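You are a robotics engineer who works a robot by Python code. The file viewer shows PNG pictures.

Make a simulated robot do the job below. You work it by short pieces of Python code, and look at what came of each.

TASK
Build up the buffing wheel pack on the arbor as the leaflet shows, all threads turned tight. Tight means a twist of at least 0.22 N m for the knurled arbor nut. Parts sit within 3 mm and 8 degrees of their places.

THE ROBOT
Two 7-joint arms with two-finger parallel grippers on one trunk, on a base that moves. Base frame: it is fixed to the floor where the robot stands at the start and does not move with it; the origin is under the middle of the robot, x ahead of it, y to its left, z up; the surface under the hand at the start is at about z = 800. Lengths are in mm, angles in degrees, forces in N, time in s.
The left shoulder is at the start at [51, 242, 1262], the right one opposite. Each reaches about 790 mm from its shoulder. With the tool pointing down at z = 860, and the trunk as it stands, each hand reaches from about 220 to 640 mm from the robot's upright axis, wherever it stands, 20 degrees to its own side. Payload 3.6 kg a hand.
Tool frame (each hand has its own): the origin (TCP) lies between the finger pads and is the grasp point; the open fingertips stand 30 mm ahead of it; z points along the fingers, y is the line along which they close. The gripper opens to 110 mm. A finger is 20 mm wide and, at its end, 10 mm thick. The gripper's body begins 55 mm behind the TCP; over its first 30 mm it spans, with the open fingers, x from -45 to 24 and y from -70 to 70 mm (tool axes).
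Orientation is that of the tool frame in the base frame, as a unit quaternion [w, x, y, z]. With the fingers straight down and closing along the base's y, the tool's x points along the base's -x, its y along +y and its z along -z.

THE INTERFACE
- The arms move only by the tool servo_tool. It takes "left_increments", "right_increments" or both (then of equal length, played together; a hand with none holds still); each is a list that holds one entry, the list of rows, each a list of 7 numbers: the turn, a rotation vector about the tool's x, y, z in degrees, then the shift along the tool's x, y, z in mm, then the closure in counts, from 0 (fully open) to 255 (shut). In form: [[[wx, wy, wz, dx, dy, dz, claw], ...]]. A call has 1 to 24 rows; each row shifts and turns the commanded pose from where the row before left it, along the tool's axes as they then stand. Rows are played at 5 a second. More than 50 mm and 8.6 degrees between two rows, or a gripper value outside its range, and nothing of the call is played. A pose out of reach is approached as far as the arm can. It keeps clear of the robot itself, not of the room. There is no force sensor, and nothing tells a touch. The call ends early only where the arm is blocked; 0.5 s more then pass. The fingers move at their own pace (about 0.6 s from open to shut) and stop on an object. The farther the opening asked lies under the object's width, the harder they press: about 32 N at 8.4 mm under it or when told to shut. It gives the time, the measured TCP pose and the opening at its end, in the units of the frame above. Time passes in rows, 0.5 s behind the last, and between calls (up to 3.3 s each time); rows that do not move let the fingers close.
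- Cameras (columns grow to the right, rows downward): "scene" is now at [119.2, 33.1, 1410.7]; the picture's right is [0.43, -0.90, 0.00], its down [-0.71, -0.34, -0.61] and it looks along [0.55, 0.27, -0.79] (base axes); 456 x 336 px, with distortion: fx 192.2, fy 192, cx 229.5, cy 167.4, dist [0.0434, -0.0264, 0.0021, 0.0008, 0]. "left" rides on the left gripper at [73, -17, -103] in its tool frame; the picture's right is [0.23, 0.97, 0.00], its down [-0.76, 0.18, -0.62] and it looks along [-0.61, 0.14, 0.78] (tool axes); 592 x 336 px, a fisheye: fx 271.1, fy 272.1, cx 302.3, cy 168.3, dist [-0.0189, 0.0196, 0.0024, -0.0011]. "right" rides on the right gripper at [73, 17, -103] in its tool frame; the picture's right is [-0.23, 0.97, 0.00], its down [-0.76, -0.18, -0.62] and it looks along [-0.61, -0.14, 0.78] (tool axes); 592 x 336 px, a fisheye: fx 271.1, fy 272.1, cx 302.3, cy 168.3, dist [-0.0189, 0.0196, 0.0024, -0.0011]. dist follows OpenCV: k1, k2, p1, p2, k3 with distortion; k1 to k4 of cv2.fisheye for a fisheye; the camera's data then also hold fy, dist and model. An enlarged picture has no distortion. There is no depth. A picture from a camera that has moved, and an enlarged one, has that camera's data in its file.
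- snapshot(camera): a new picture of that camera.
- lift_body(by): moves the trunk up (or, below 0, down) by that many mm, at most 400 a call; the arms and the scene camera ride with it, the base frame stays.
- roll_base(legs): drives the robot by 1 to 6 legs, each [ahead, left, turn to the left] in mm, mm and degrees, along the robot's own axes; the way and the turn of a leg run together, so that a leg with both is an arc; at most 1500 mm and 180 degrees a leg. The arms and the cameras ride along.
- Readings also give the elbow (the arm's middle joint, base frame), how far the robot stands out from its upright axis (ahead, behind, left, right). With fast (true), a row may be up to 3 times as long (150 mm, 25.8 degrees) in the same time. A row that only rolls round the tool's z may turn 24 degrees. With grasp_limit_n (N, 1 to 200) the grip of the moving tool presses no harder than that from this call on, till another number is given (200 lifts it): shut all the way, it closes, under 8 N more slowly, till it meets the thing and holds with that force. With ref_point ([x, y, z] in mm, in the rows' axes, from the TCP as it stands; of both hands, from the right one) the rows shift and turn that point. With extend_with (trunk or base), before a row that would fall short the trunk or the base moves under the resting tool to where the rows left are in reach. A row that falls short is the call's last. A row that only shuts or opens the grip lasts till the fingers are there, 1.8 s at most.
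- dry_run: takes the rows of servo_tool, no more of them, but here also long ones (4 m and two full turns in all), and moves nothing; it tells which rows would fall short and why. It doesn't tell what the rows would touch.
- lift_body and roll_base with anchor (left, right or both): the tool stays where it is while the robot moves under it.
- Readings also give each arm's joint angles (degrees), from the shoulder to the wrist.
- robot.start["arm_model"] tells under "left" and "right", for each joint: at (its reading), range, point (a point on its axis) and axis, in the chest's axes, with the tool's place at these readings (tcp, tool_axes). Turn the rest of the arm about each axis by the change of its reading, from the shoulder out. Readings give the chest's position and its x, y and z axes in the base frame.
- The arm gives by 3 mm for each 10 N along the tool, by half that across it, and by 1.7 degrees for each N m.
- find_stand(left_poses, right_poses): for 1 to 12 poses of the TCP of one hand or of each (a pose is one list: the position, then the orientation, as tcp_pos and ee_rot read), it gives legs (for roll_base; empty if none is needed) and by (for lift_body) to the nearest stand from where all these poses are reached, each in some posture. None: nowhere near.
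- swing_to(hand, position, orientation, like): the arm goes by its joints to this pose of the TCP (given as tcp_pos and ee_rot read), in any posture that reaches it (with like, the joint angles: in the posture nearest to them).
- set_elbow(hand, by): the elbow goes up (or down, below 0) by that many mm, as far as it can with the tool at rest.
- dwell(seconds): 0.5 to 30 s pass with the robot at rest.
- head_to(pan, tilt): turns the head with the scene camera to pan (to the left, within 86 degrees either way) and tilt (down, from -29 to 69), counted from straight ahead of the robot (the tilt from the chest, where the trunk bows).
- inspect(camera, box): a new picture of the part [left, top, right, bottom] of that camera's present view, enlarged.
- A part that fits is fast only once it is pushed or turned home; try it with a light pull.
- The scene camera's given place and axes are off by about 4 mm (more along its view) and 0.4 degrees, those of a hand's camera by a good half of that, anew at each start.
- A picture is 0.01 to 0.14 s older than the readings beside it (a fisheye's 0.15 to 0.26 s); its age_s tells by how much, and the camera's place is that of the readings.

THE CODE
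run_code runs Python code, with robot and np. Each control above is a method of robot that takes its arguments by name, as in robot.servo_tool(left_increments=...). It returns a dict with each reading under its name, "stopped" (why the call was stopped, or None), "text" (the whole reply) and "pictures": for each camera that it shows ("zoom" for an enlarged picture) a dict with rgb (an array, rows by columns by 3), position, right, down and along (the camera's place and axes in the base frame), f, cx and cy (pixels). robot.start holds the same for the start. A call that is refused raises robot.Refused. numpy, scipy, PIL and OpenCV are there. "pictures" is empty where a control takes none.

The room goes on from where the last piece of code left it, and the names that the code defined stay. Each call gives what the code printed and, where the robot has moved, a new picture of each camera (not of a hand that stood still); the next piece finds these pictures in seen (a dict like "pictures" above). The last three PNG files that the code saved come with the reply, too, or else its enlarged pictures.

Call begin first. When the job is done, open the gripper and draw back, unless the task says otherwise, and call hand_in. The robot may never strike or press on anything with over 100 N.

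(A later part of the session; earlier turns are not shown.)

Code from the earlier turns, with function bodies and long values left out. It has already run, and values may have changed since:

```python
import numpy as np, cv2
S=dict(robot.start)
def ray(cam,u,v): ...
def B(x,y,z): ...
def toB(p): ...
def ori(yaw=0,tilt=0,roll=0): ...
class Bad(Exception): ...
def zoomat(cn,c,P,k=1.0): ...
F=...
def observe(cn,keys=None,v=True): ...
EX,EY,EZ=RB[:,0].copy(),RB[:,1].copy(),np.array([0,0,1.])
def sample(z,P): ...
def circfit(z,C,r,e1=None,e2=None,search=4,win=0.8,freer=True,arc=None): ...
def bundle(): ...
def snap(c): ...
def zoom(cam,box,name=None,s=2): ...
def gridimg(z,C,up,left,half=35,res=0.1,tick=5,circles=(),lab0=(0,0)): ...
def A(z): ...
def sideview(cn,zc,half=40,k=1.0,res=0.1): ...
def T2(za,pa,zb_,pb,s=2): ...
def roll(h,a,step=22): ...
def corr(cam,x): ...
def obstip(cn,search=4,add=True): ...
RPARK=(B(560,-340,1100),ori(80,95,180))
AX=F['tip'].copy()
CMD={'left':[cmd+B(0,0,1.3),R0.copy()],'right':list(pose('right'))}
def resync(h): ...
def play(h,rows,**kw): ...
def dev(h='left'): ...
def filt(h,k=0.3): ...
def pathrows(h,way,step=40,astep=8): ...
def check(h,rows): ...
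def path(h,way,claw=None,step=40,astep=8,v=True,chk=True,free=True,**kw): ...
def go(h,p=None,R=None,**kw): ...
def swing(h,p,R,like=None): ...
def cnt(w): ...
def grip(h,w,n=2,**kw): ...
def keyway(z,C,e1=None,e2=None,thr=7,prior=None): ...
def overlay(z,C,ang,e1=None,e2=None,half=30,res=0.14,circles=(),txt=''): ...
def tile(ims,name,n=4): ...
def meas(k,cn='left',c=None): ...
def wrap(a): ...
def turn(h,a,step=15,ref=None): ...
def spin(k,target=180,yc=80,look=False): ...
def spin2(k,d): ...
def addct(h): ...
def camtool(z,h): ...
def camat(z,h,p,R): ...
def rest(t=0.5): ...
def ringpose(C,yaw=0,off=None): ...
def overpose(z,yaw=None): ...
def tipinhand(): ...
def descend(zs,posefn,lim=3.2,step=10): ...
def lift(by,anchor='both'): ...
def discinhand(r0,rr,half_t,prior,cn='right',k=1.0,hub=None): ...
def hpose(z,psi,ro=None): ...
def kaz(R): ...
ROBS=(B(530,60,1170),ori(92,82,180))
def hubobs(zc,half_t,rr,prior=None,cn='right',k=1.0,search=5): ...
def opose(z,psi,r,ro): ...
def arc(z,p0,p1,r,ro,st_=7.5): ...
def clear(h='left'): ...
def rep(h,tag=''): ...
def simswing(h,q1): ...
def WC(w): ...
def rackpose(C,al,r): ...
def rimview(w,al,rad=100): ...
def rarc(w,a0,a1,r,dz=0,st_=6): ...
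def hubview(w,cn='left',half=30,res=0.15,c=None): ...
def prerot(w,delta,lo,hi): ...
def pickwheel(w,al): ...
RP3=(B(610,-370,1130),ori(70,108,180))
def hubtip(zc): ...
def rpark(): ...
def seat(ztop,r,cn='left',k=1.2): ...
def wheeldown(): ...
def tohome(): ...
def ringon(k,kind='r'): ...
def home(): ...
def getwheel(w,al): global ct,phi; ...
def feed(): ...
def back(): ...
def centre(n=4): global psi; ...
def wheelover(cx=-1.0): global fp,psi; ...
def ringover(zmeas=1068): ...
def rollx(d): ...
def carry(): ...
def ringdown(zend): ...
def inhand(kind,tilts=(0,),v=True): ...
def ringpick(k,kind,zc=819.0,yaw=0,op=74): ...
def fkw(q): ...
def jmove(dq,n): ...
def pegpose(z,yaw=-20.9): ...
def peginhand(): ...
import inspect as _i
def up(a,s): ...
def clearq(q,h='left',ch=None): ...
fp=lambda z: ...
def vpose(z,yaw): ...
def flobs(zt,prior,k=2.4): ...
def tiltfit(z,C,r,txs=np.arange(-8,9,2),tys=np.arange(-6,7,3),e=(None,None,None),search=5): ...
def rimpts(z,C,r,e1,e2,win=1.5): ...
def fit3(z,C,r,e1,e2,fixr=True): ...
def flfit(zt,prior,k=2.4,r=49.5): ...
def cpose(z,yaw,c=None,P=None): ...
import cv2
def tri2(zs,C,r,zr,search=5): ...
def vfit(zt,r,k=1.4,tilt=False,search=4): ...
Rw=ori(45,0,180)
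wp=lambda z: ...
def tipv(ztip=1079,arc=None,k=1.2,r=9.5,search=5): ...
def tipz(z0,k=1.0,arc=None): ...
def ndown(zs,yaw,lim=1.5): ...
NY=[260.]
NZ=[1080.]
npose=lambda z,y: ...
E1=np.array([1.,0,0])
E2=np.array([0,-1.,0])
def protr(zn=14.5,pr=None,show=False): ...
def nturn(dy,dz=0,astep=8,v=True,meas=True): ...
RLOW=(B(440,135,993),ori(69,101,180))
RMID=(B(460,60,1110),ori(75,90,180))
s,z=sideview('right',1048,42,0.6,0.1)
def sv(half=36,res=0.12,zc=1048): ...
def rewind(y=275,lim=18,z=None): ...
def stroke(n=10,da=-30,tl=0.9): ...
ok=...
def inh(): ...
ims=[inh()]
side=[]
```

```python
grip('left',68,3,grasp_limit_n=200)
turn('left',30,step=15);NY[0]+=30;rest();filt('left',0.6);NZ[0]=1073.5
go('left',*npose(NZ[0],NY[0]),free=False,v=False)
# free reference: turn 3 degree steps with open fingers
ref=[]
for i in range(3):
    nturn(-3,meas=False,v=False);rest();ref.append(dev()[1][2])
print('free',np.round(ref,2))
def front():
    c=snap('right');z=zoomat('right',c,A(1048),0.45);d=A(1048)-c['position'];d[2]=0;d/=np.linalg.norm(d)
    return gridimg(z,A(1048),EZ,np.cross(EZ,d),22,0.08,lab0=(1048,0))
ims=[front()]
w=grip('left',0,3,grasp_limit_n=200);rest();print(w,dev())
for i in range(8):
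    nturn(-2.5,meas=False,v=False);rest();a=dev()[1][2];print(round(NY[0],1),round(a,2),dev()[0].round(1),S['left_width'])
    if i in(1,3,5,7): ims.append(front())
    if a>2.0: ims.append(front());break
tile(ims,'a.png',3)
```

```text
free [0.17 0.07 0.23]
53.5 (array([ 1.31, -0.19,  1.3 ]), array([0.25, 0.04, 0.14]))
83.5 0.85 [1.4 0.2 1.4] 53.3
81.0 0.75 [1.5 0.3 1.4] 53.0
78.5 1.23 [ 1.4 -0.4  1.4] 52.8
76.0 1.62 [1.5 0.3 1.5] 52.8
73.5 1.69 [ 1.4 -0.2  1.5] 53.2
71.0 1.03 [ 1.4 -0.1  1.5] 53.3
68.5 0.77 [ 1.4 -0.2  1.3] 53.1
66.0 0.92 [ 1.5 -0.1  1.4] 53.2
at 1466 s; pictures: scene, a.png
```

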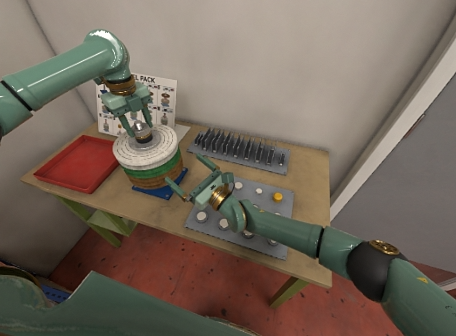

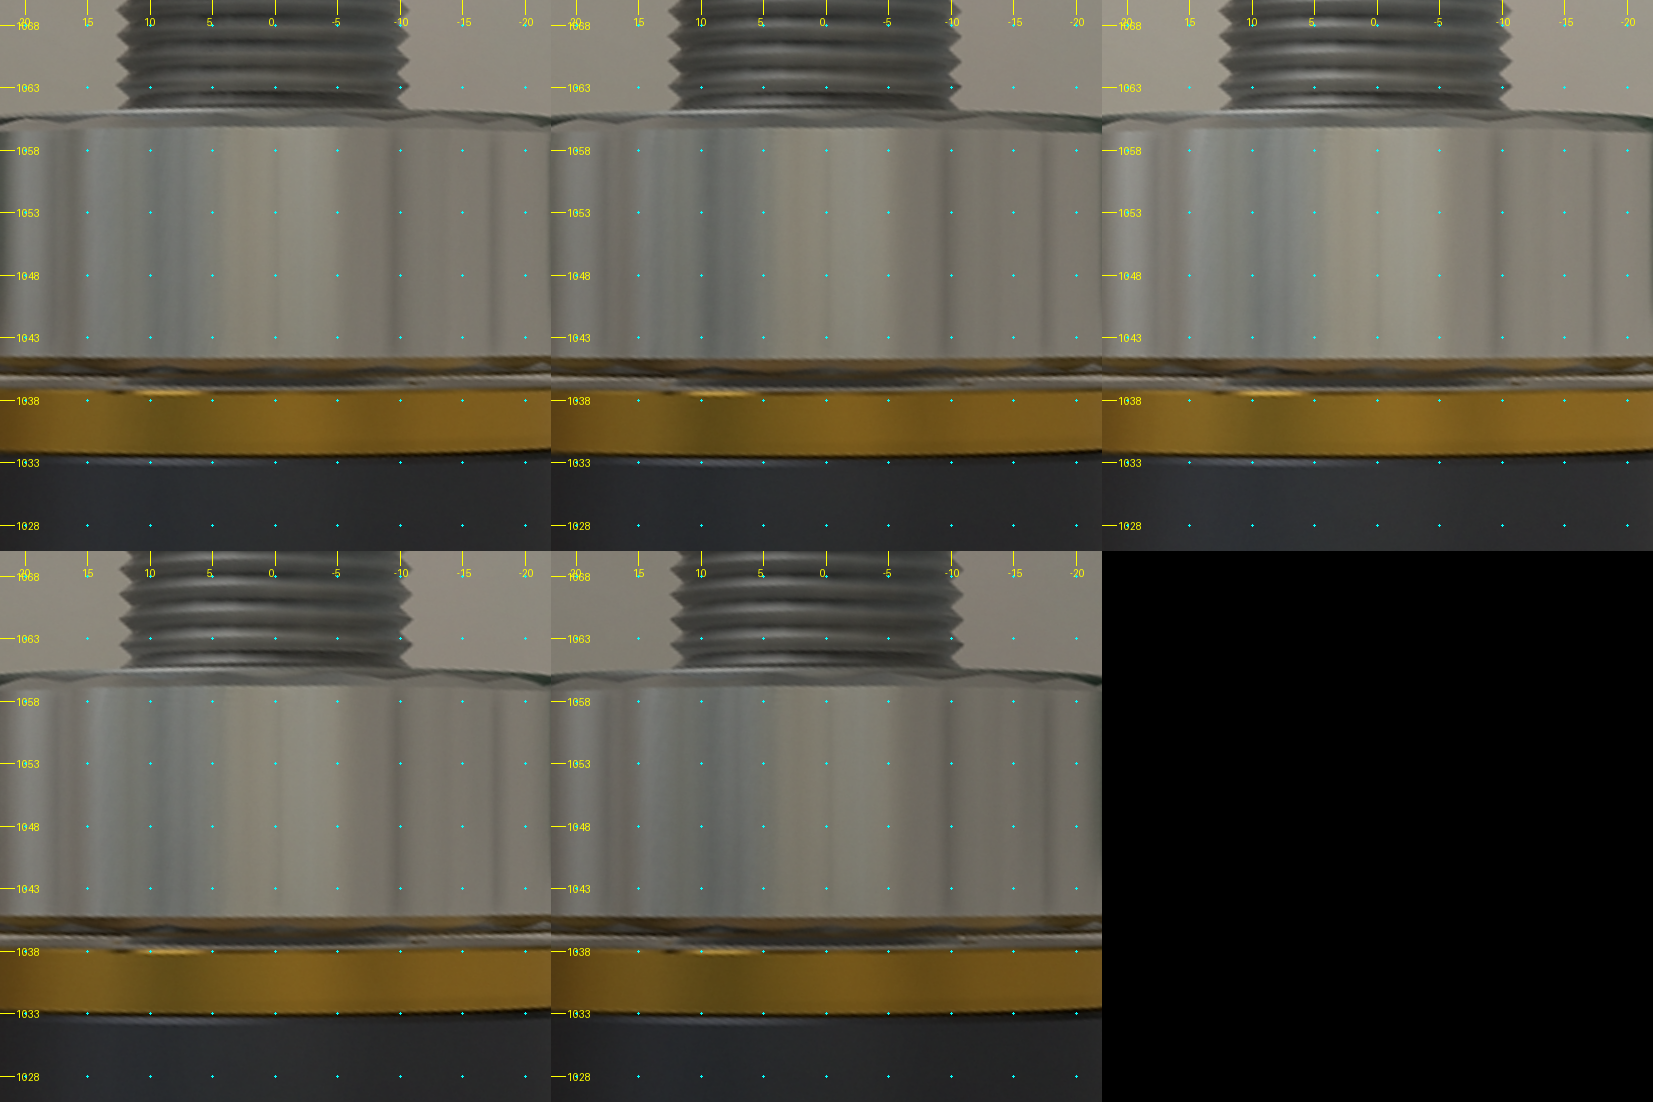

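```python
grip('left',72,3);rest();filt('left',0.6)
go('left',*npose(1145,NY[0]),step=20)
s=sv();tile([s],'b.png')
path('right',[(B(425,85,1010),ori(69,99,180)),RMID,ROBS,RPARK,RP3],step=35,v=False)
path('left',[(B(515,200,1150),Rw),(B(490,20,1130),Rw),(B(490,-110,1020),Rw)],step=35,claw=cnt(54))
q=S['left_joint angles']
if q[1]>85 or q[5]>0: raise Bad('branch')
rollx(70)
for i in range(3): filt('left',0.5);filt('right',0.5)
go('left',B(566,-145,930),Rw,step=25)
go('left',B(566,-145,885),Rw,step=15);rest()
c=snap('left');C1=zoomat('left',c,F['cap'],0.7)
tile([C1['rgb']],'a.png')
```

```text
left B [511.6, 329.5, 1146.6] dev [-0.3, 1.0, 1.6] [0.1, -0.1, 0.0] w 72.1 q [94, 61, -74, 80, 135, -132, -47] elb [238, 391, 1265] clr 194
 left B [490.4, -109.4, 1020.1] dev [0.4, 0.6, 0.1] [0.0, -0.1, 0.3] w 54.2 q [85, 9, -85, 80, 116, -111, -28] elb [366, 151, 1210] clr 179
None [  31.8 -106.6   13.9] [ 96.3 -87.4  13.9]
(array([ 2.32, -1.32,  0.57]), array([-0.06, -0.22,  0.13]))
(array([ 1.45, -3.4 ,  0.09]), array([-0.19,  0.07, -0.08]))
 left B [565.2, -146.5, 930.1] dev [-0.8, -1.5, 0.1] [0.1, 0.1, -0.2] w 54.2 q [75, 0, -86, 65, 102, -102, -38] elb [420, 101, 1154] clr 146
 left B [565.5, -145.1, 884.5] dev [-0.5, -0.1, -0.5] [-0.0, -0.0, -0.1] w 54.2 q [71, -2, -87, 59, 96, -97, -43] elb [410, 94, 1131] clr 139
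at 1483 s; pictures: scene, right, left, b.png, a.png
```

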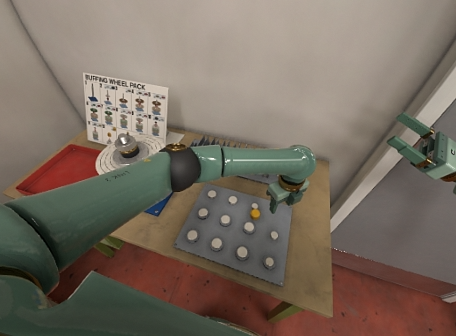

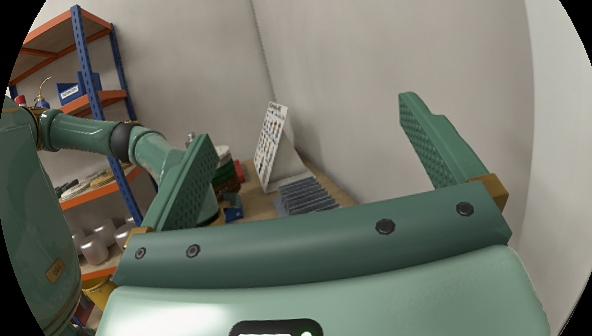

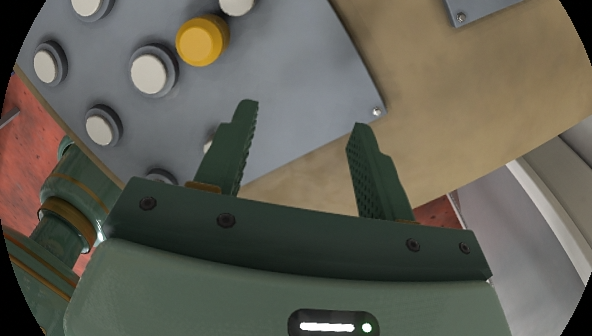

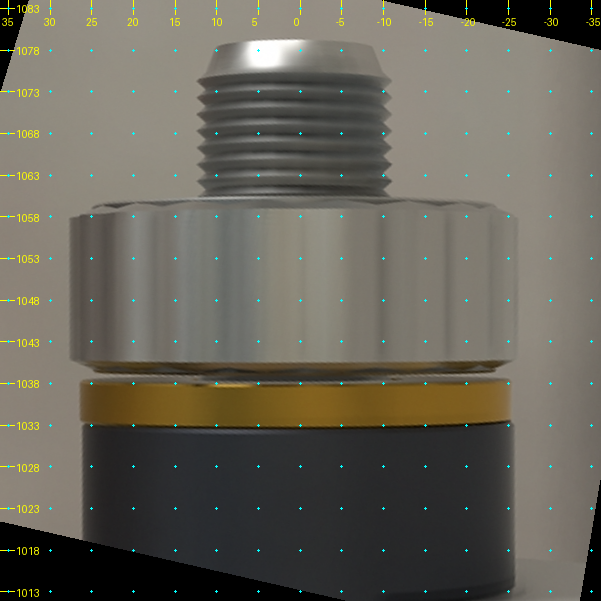

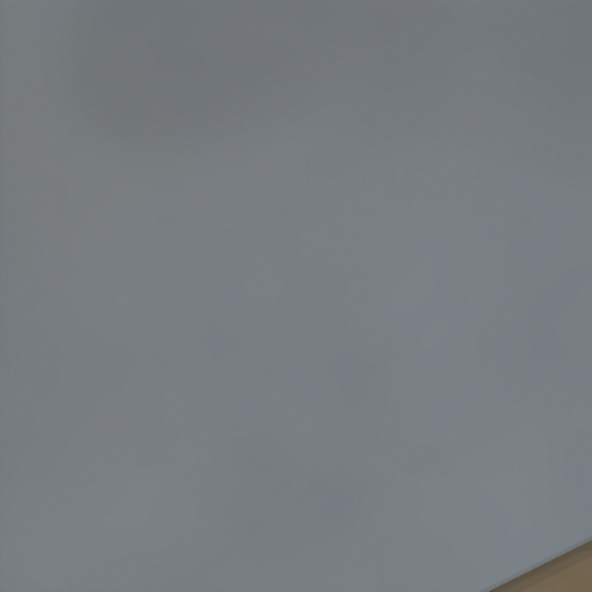

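```python
c=snap('left');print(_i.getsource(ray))
def onplane(c,uv,z):
    d=ray(c,uv)
    d=np.array(d).reshape(-1,3)[-1];o=c['position'];return o+d*(z-o[2])/d[2]
Pc=onplane(c,(198,45),833);print(toB(Pc))
C1=zoomat('left',c,Pc,0.9)
go('left',B(566,-145,930),Rw,step=20,v=False)
go('left',np.array([Pc[0],Pc[1],920]),ori(0,0,180),step=20);rest()
c=snap('left');C2=zoomat('left',c,Pc,0.9)
c=snap('scene');C3=zoomat('scene',c,A(950),1.5)
tile([C1['rgb'],C2['rgb']],'a.png')
```

```text
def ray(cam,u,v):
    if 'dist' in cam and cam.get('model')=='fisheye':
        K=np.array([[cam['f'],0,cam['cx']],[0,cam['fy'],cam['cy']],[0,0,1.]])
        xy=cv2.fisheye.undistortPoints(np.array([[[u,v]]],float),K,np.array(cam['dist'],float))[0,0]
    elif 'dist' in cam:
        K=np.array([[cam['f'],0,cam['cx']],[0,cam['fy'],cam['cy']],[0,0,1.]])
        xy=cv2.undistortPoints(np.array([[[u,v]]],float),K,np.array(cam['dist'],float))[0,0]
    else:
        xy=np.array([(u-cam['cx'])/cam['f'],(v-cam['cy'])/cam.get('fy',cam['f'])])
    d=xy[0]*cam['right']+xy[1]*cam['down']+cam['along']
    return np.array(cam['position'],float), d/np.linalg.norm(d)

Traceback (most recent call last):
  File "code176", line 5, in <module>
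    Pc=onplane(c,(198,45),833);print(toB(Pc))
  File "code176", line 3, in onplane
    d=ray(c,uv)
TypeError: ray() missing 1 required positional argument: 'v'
at 1483 s; pictures: none, as the robot has not moved
```

```python
def onplane(c,uv,z):
    o,d=ray(c,*uv);return o+d*(z-o[2])/d[2]
Pc=onplane(c,(198,45),833);print(toB(Pc))
C1=zoomat('left',c,Pc,0.9)
go('left',B(566,-145,930),Rw,step=20,v=False)
go('left',np.array([Pc[0],Pc[1],920]),ori(0,0,180),step=20);rest()
c=snap('left');C2=zoomat('left',c,Pc,0.9)
tile([C1['rgb'],C2['rgb']],'a.png')
```

```text
[534.49 -72.67 833.  ]
 left B [535.2, -73.4, 918.9] dev [0.8, -0.7, -1.1] [0.1, 0.1, 0.1] w 54.2 q [71, 15, -84, 86, 100, -106, -77] elb [411, 187, 1137] clr 88
at 1487 s; pictures: scene, left, a.png
```

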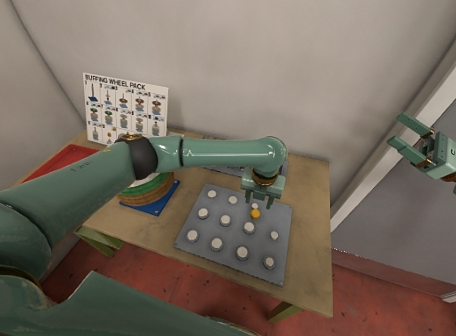

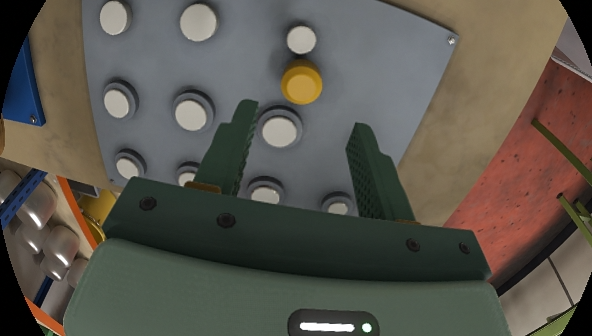

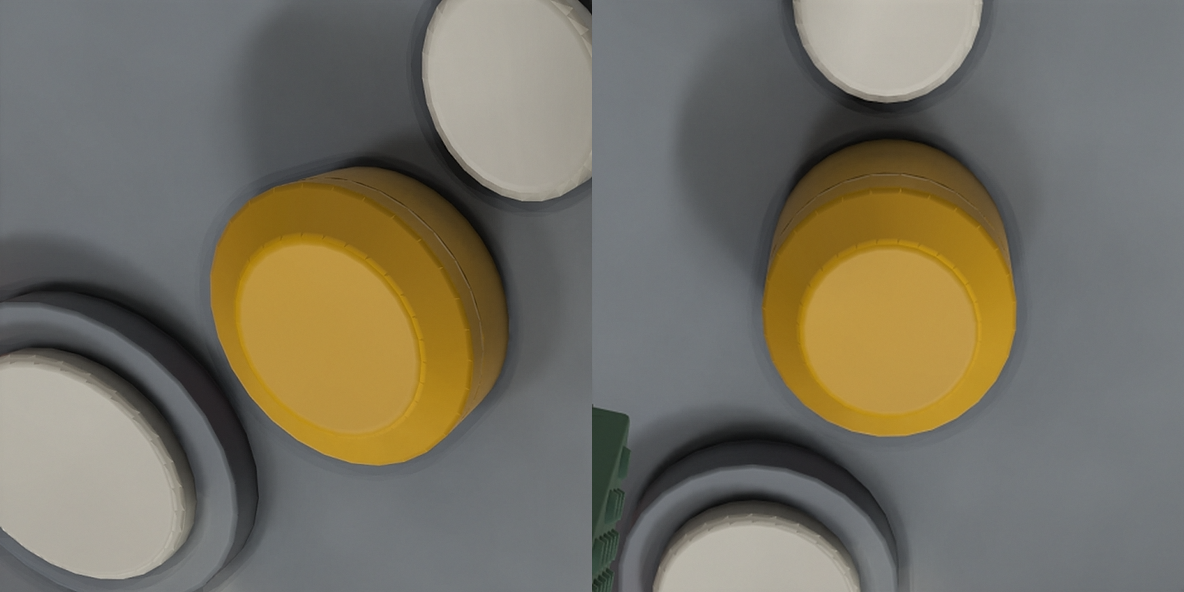

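```python
print('top');tri2([C1,C2],Pc,10.0,(829,832,835,838),search=4)
print('rim');tri2([C1,C2],Pc,14.5,(826,829,832),search=4)
```

```text
top
829 [([531.5, -71.3], 10.83, 1.0), ([531.0, -72.9], 10.74, 1.0)]
832 [([532.9, -71.4], 10.63, 1.0), ([532.1, -72.6], 10.56, 1.0)]
835 [([534.3, -71.5], 10.43, 1.0), ([533.3, -72.3], 10.41, 1.0)]
838 [([535.6, -71.7], 10.22, 1.0), ([534.5, -72.1], 10.26, 1.0)]
rim
826 [([533.2, -73.1], 14.5, 0.28), ([538.7, -71.2], 14.65, 0.42)]
829 [([534.5, -73.3], 14.19, 0.28), ([534.2, -73.9], 14.02, 0.27)]
832 [([536.0, -73.2], 14.03, 0.29), ([536.5, -72.0], 14.84, 0.32)]
at 1487 s; pictures: none, as the robot has not moved
```

```python
go('left',B(533,-72,890),ori(0,0,180),step=15,v=False);rest()
c=snap('left');C2=zoomat('left',c,Pc,0.9)
turn('left',170,step=20);rest()
c=snap('left');C3=zoomat('left',c,Pc,0.9)
tri2([C2,C3],Pc,10.4,(829,832,835,838),search=4)
d=Pc-c['position'];d[2]=0;d/=np.linalg.norm(d)
turn('left',-170,step=20);rest();rep('left')
tile([C2['rgb'],C3['rgb']],'a.png')
```

```text
829 [([531.5, -71.2], 10.73, 0.93), ([537.4, -70.6], 11.34, 0.78)]
832 [([532.9, -70.9], 10.54, 0.94), ([536.0, -70.7], 11.12, 0.74)]
835 [([534.2, -70.6], 10.34, 0.97), ([534.6, -70.9], 10.92, 0.74)]
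838 [([535.6, -70.2], 10.14, 1.0), ([533.2, -71.0], 10.73, 0.74)]
 left B [533.6, -72.4, 891.1] dev [0.4, -0.2, 1.1] [-0.5, 0.1, 0.0] w 54.2 q [67, 15, -84, 83, 96, -102, -80] elb [399, 185, 1118] clr 77
at 1493 s; pictures: scene, left, a.png
```

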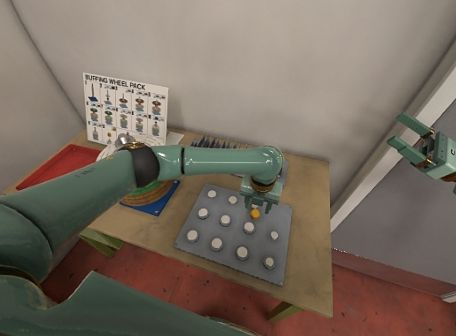

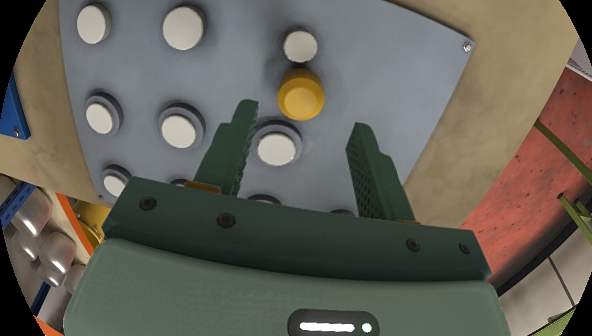

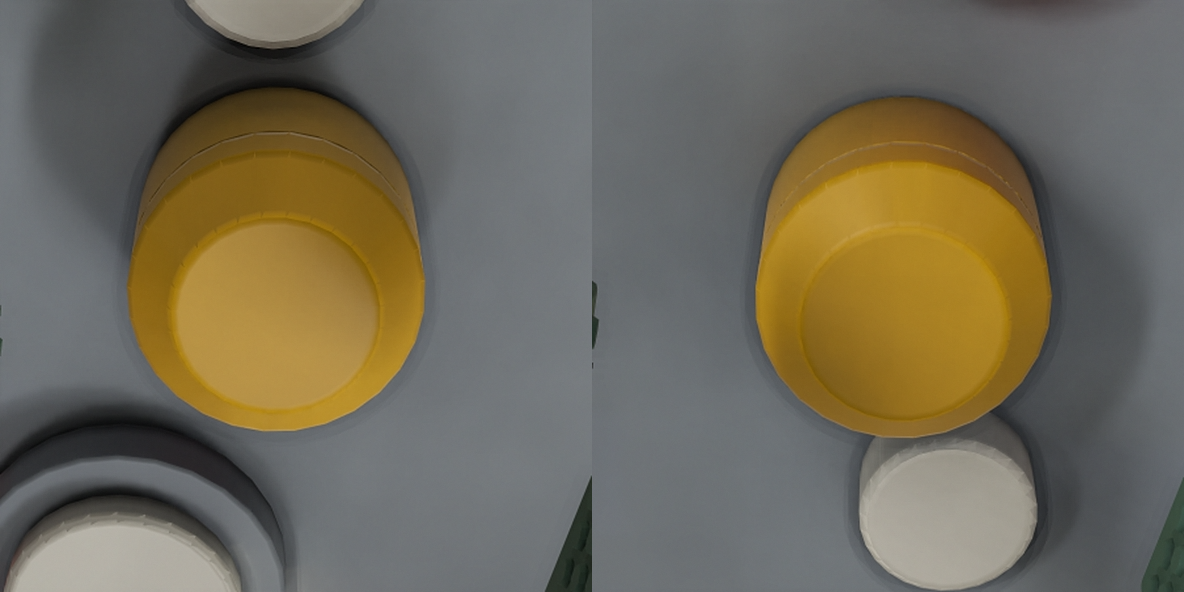

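```python
R0=ori(0,0,180);Pc=B(534.3,-70.8,835)
go('left',Pc+[0,0,38],R0,step=10,claw=cnt(50));rest()
d,im0,z=vfit(38,10.4,k=1.0)
p=CMD['left'][0]+R0@[d[0][0]-0.5,d[0][1],0];p[2]=844
go('left',p,R0,step=8,free=False);rest()
d,im,z=vfit(9.5,10.4,k=1.0)
if np.abs(d[0][:2]).max()>3: tile([im],'a.png');raise Bad('off')
w=grip('left',0,3,grasp_limit_n=25);print('width',w,dev())
go('left',p+[0,0,20],R0,step=6,free=False);go('left',p+[0,0,90],R0,step=20);rest()
d,im2,z=vfit(9.5,10.4,tilt=True,k=1.0)
tile([im,im2,z['rgb']],'a.png')
```

```text
left B [535.7, -71.6, 874.0] dev [1.4, -0.8, 1.0] [-0.4, -0.2, 0.1] w 50.1 q [66, 14, -85, 81, 93, -100, -82] elb [398, 181, 1110] clr 73
vfit [ 1.81 -0.45 38.  ] r 10.32 0.76 
 left B [536.7, -70.8, 843.7] dev [0.7, -0.3, -0.3] [-0.4, -0.1, 0.1] w 50.1 q [63, 13, -85, 76, 89, -96, -86] elb [389, 173, 1098] clr 74
vfit [-0.87 -0.15  9.5 ] r 10.58 0.64 
width 30.4 (array([ 0.7 , -0.57, -0.5 ]), array([-0.36, -0.07,  0.14]))
 left B [536.6, -70.2, 864.5] dev [0.5, 0.4, 0.5] [-0.4, -0.1, 0.1] w 30.4 q [65, 14, -84, 79, 92, -99, -84] elb [397, 180, 1107] clr 71
 left B [536.2, -70.2, 934.5] dev [0.2, 0.4, 0.5] [-0.4, -0.2, 0.1] w 30.4 q [72, 16, -84, 87, 102, -107, -76] elb [413, 192, 1144] clr 91
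vfit [-0.01 -0.04  9.5 ] r 10.62 0.64 | 3d [ 2.42 -0.79  5.46] [ 0.4 -0.2] 0.76
at 1500 s; pictures: scene, left, a.png
```

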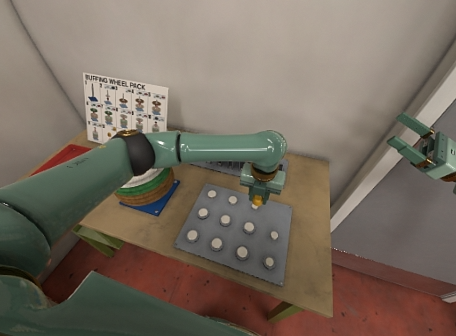

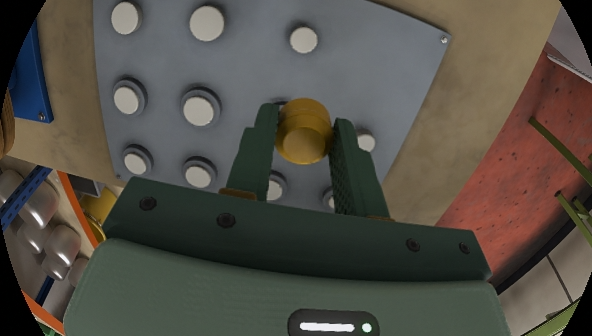

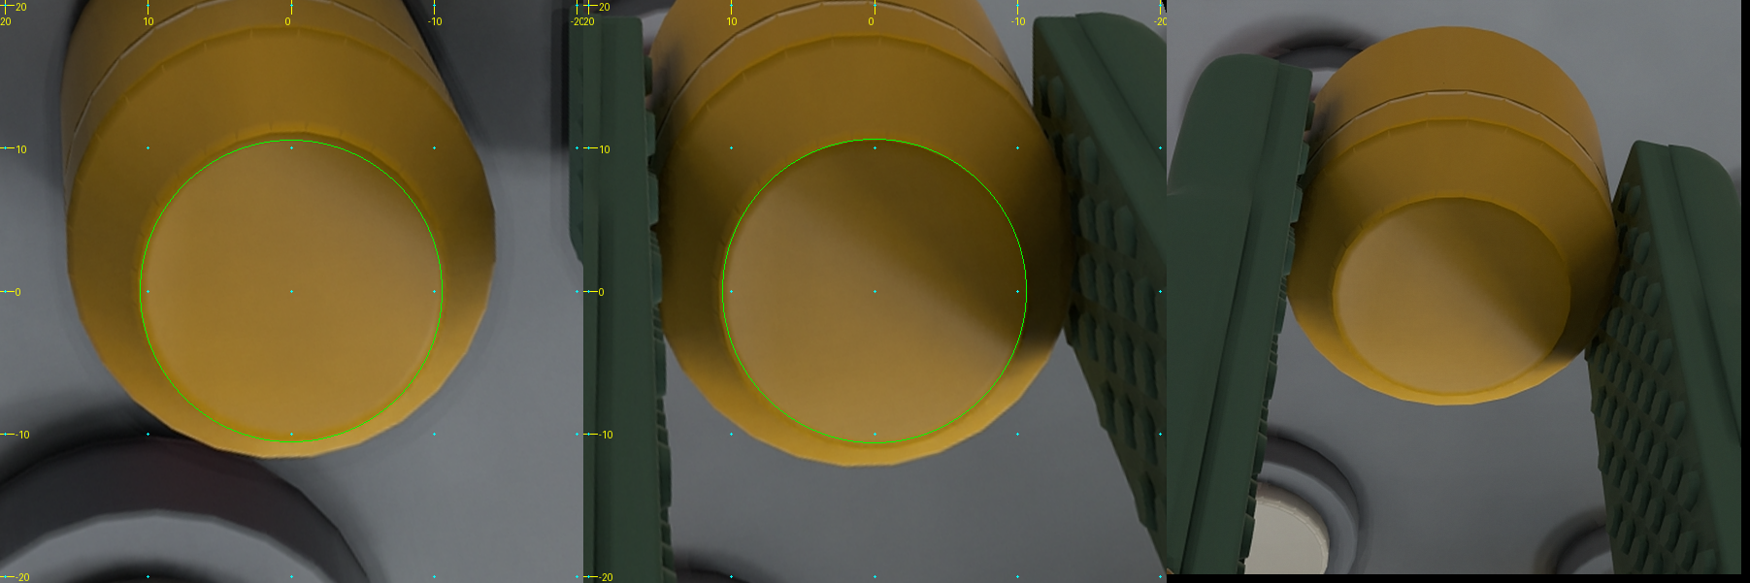

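```python
path('left',[(B(550,-60,1050),R0),(B(555,0,1145),Rw)],step=30)
rollx(-66)
for i in range(3): filt('left',0.5);filt('right',0.5)
path('left',[(B(515,200,1150),Rw),(A(1150),Rw)],step=35)
q=S['left_joint angles']
if q[1]>85 or q[5]>0: raise Bad('branch')
turn('left',114,step=20);rest();filt('left',0.6)
cc=np.array([-0.5,0,0.]);P0=AX.copy();kp=lambda z,y=159:cpose(z,y,c=cc)
go('left',*kp(1124),step=10);rest()
RLOW2=(B(440,135,1020),ori(69,101,180))
path('right',[RPARK,ROBS,RMID,(B(425,85,1035),ori(69,99,180)),RLOW2],step=30);rest()
s=sv(zc=1080,half=40)
d,im,z=vfit(64,23.7,k=1.2,search=5)
tile([s,im],'a.png')
```

```text
left B [556.1, 0.9, 1145.9] dev [1.1, 0.9, 0.9] [0.1, -0.2, -0.2] w 30.4 q [105, 28, -90, 94, 137, -116, -30] elb [411, 254, 1312] clr 197
None [ 96.1 -87.4  13.9] [  36.  -107.1   14. ]
(array([-3.43,  2.73,  2.13]), array([-0.04, -0.3 , -0.22]))
(array([-3.43,  4.23,  1.31]), array([ 0.04, -0.04, -0.29]))
 left B [515.3, 328.2, 1148.9] dev [2.9, 0.3, -1.1] [0.1, -0.2, -0.2] w 30.4 q [99, 61, -82, 79, 136, -128, -71] elb [237, 393, 1278] clr 199
 left B [513.0, 327.3, 1125.1] dev [1.1, -0.8, 1.1] [0.0, 0.1, -0.1] w 30.4 q [110, 62, -101, 81, 134, -114, 35] elb [230, 395, 1296] clr 183
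 right B [437.8, 135.6, 1020.4] dev [-2.2, 0.6, 0.4] [-0.1, 0.1, 0.3] w 110.1 q [61, -3, -101, 72, -84, -36, -17] elb [317, -303, 1082] clr 245
vfit [ 0.15 -0.82 64.  ] r 24.0 0.49
at 1517 s; pictures: scene, right, left, a.png
```

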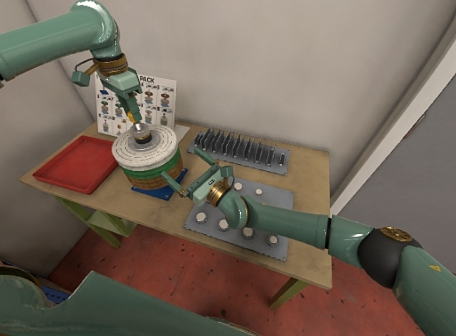

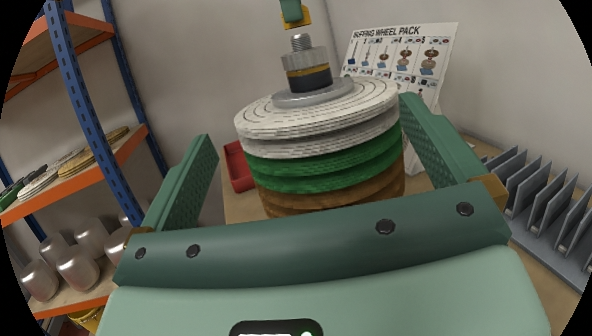

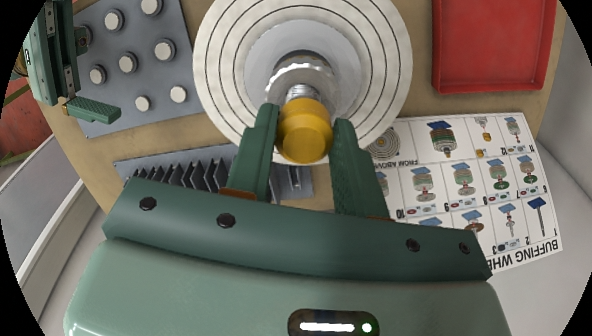

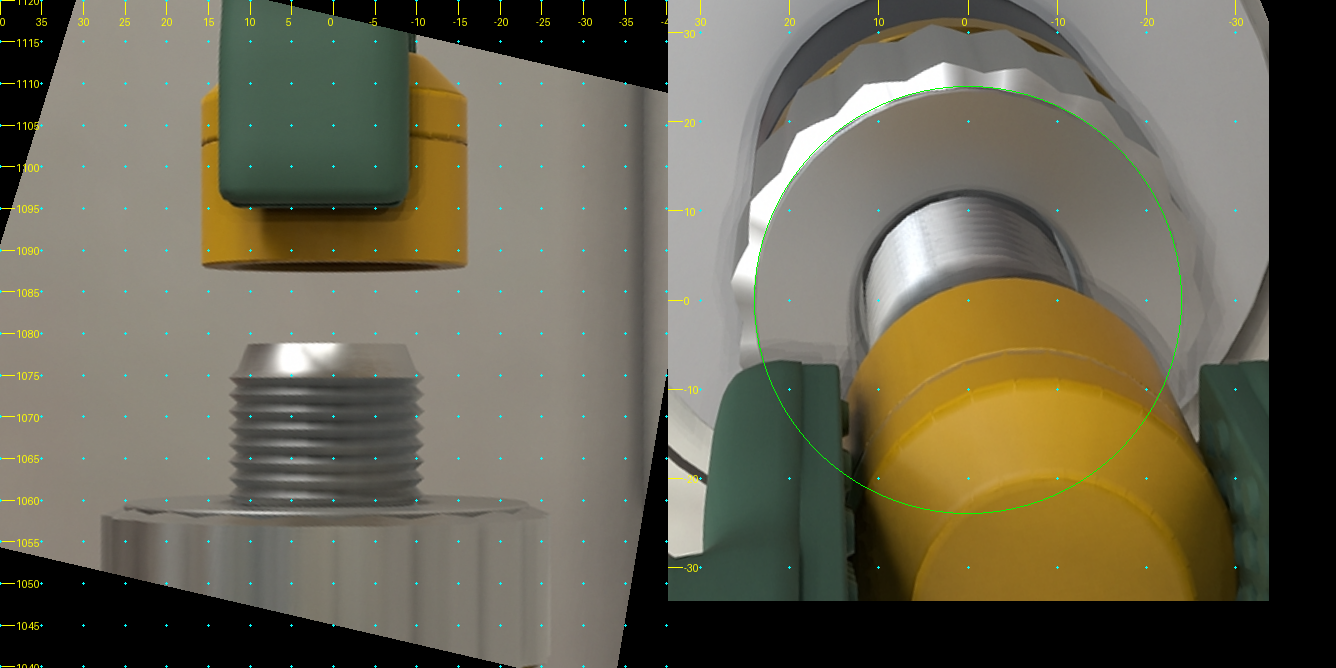

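```python
P0=P0+CMD['left'][1]@np.array([0.9,-0.7,0])
ims=[]
for zc in (1117,1113,1110,1107,1104):
    go('left',*kp(zc),step=2.5,free=False,v=False,chk=False);rest();print(zc,dev()[0].round(1),dev()[1].round(1))
    ims.append(sv(zc=1078,half=30))
    if dev()[0][2]>3.6: break
tile(ims,'a.png',3)
```

```text
1117 [ 0.2  1.6 -0.3] [ 0.   0.1 -0.1]
1113 [0.2 1.3 0.3] [ 0.   0.1 -0.1]
1110 [-0.7  0.5 -0.6] [ 0.2 -0.1 -0.1]
1107 [ 0.4  0.  -0.3] [ 0.1  0.1 -0.2]
1104 [-0.1  0.5 -0.3] [ 0.  -0.  -0.2]
at 1524 s; pictures: scene, left, a.png
```

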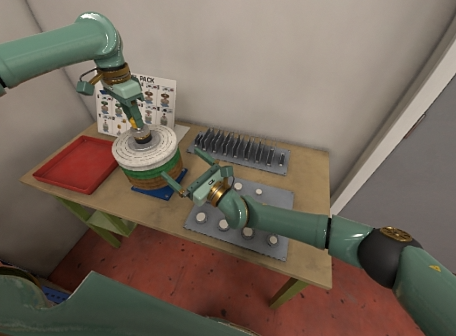

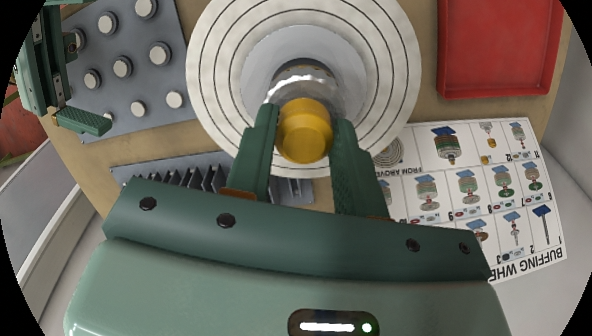

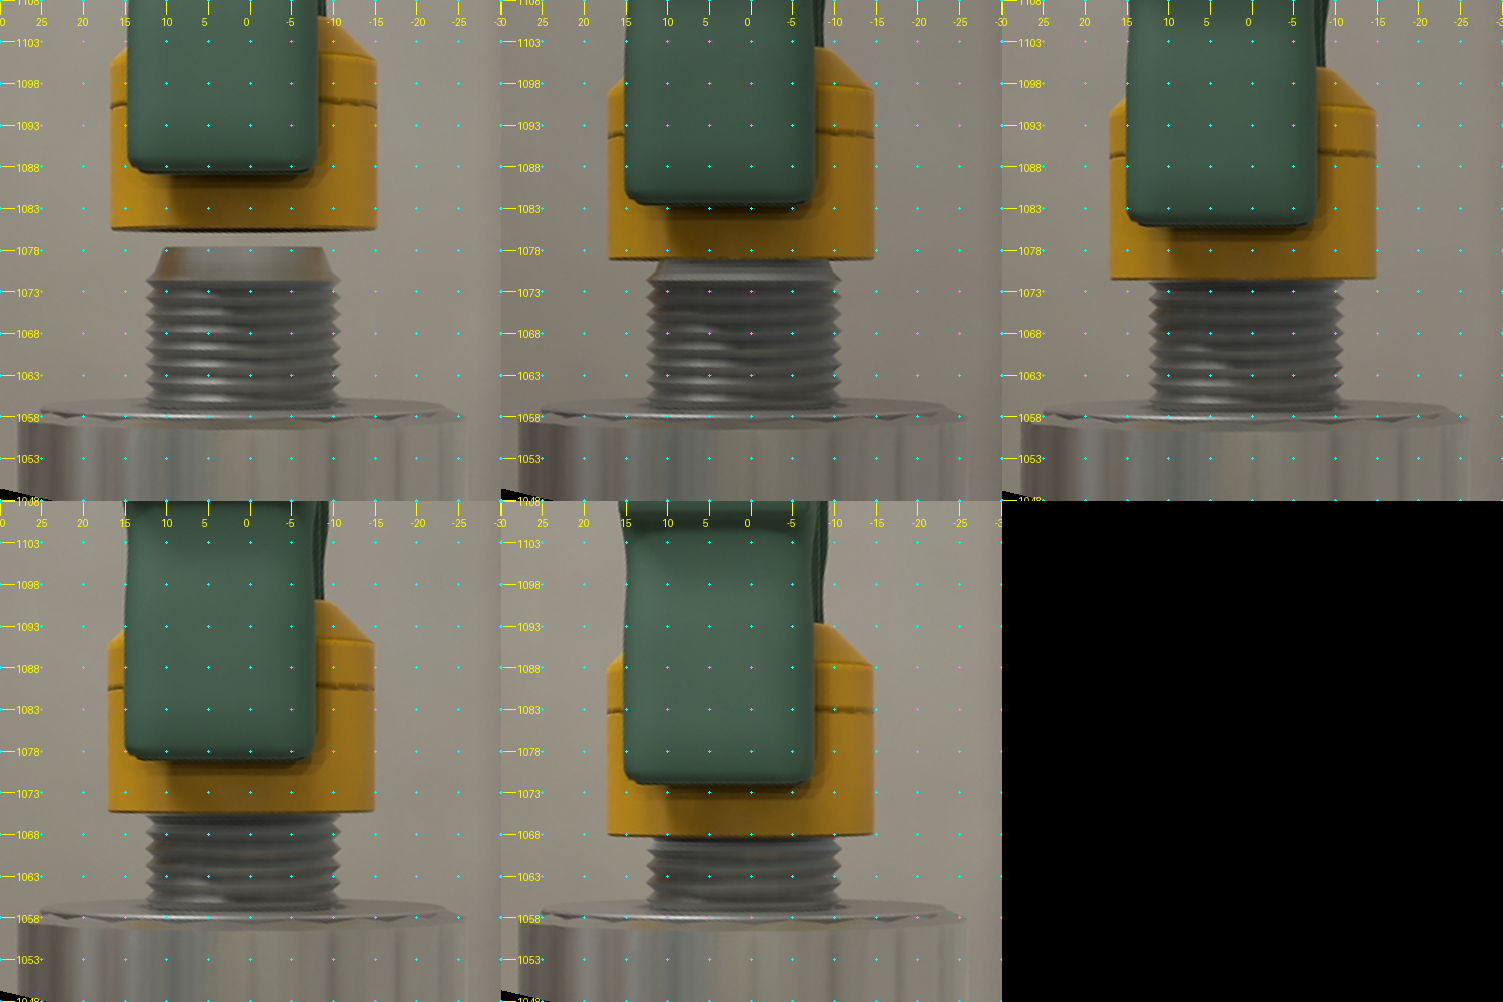

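```python
def capz():
    c=snap('right');z=zoomat('right',c,A(1072),0.55);d=A(1072)-c['position'];d[2]=0;d/=np.linalg.norm(d);L=np.cross(EZ,d)
    zs=np.arange(1050,1100,0.05)
    def col(y): return np.nanmean(sample(z,AX*[1,1,0]+zs[:,None,None]*EZ+(y+np.linspace(-.5,.5,5))[None,:,None]*L),1)
    a=col(-13.);yel=(a[:,0]-a[:,2])/(a[:,0]+1)>0.55;zb=zs[yel.argmax()]
    b=col(-20.);g=np.abs(np.gradient(cv2.GaussianBlur(b.astype(np.float32),(0,0),2).sum(1)));m=(zs>1058.3)&(zs<1063)
    return round(float(zb),2),gridimg(z,A(1075),EZ,L,28,0.13,lab0=(1075,0))
grip('left',0,3,grasp_limit_n=200)
ims=[]
for zc in (1104,1102.5,1101,1099.5,1098,1096.5):
    go('left',*kp(zc),step=2.5,free=False,v=False,chk=False);rest();zb,im=capz();ims.append(im)
    print(zc,dev()[0].round(1),dev()[1].round(1),'cap bottom',zb,'lag',round(zb-(zc-36.2),1),S['left_width'])
    if dev()[0][2]>4.5: break
tile(ims,'a.png',3)
```

```text
1104 [0.2 1.9 0. ] [ 0.1 -0.   0.3] cap bottom 1067.4 lag -0.4 30.3
1102.5 [0.  0.6 0.4] [ 0.1 -0.   0.3] cap bottom 1065.8 lag -0.5 30.3
1101 [ 0.3  0.8 -0.3] [ 0.2 -0.1  0.3] cap bottom 1064.7 lag -0.1 30.3
1099.5 [0.8 1.3 1.3] [ 0.1 -0.   0.3] cap bottom 1064.15 lag 0.9 30.3
1098 [0.8 1.2 2.8] [-0.1 -0.2  0.1] cap bottom 1064.15 lag 2.4 30.3
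1096.5 [0.8 1.2 4.3] [ 0.  -0.3  0.1] cap bottom 1064.15 lag 3.9 30.3
at 1530 s; pictures: scene, left, a.png
```

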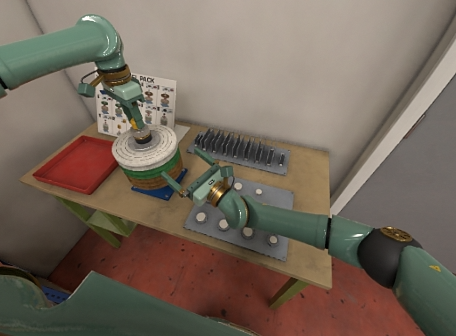

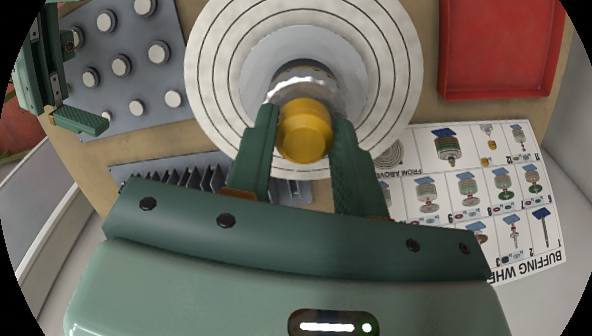

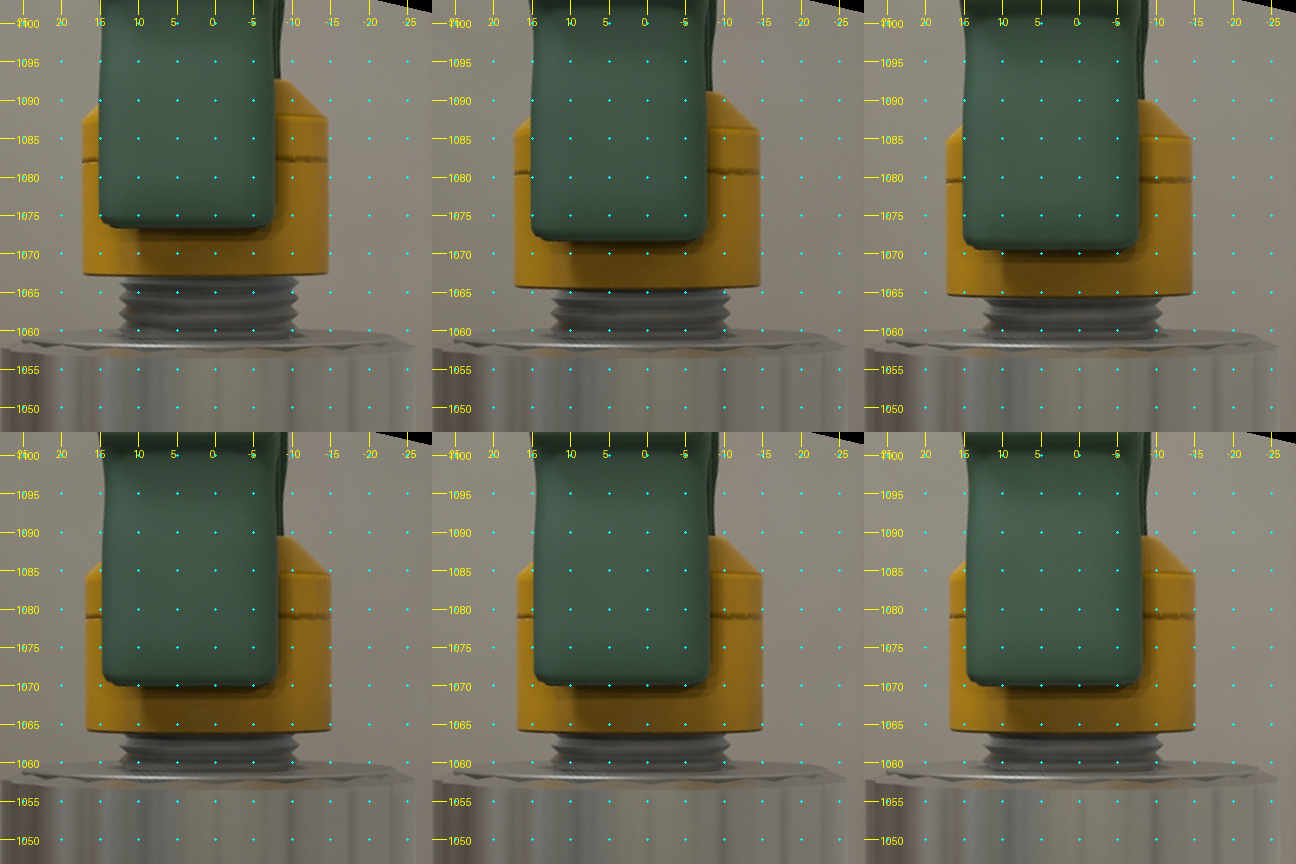

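```python
ims=[]
for zc in (1095,1093.5,1092,1100,1101.5,1102.5):
    go('left',*kp(zc),step=2.5,free=False,v=False,chk=False);rest();zb,im=capz();ims.append(im)
    print(zc,dev()[0].round(1),dev()[1].round(1),'cap bottom',zb,'lag',round(zb-(zc-36.2),1),S['left_width'])
tile(ims,'a.png',3)
```

```text
1095 [0.7 1.4 5.7] [ 0.  -0.3  0.2] cap bottom 1064.15 lag 5.4 30.3
1093.5 [0.7 1.3 7.2] [ 0.1 -0.5  0.3] cap bottom 1065.6 lag 8.3 30.3
1092 [0.6 1.3 8.7] [ 0.2 -0.5  0.3] cap bottom 1065.65 lag 9.9 30.3
1100 [0.8 1.2 0.8] [ 0.3 -0.3  0.3] cap bottom 1064.45 lag 0.7 30.3
1101.5 [ 0.7  1.4 -0.7] [ 0.1 -0.3  0.3] cap bottom 1064.45 lag -0.8 30.3
1102.5 [ 0.7  1.4 -1.7] [ 0.2 -0.2  0.3] cap bottom 1064.4 lag -1.9 30.3
at 1536 s; pictures: scene, a.png
```

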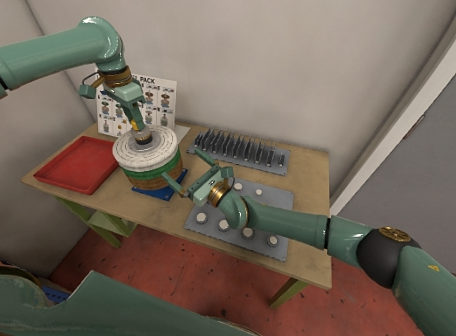

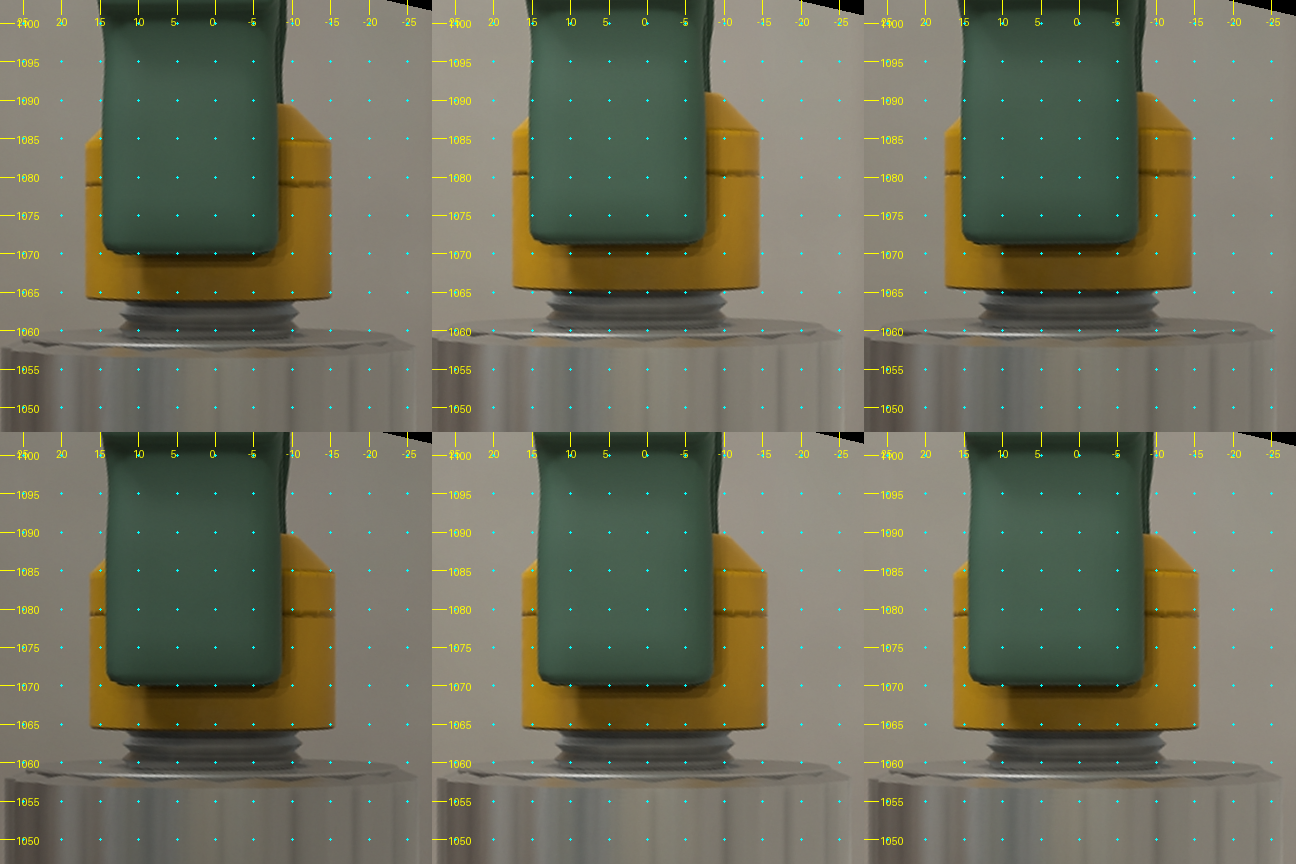

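```python
ims=[]
for zc in (1103.2,1096,1100.4):
    go('left',*kp(zc),step=2.5,free=False,v=False,chk=False);rest();zb,im=capz();ims.append(im)
    print(zc,dev()[0].round(1),dev()[1].round(1),'cap bottom',zb,'lag',round(zb-(zc-36.2),1),S['left_width'])
grip('left',60,3);rest()
go('left',*kp(1160),step=15);rest()
zb,im=capz();print(zb);ims.append(im)
tile(ims,'a.png',4)
s,z=sideview('right',1040,60,0.9,0.13);tile([s],'b.png')
```

```text
1103.2 [ 0.8  1.5 -2.4] [ 0.1 -0.1  0.3] cap bottom 1064.4 lag -2.6 30.3
1096 [0.7 1.3 4.8] [ 0.3 -0.3  0.3] cap bottom 1065.6 lag 5.8 30.3
1100.4 [0.7 1.4 0.4] [ 0.3 -0.2  0.5] cap bottom 1065.5 lag 1.3 30.3
 left B [510.2, 326.7, 1159.4] dev [-0.7, -1.1, -0.6] [0.1, 0.3, -0.1] w 59.6 q [113, 61, -101, 80, 138, -119, 38] elb [230, 389, 1318] clr 217
1065.55
at 1543 s; pictures: scene, left, a.png, b.png
```

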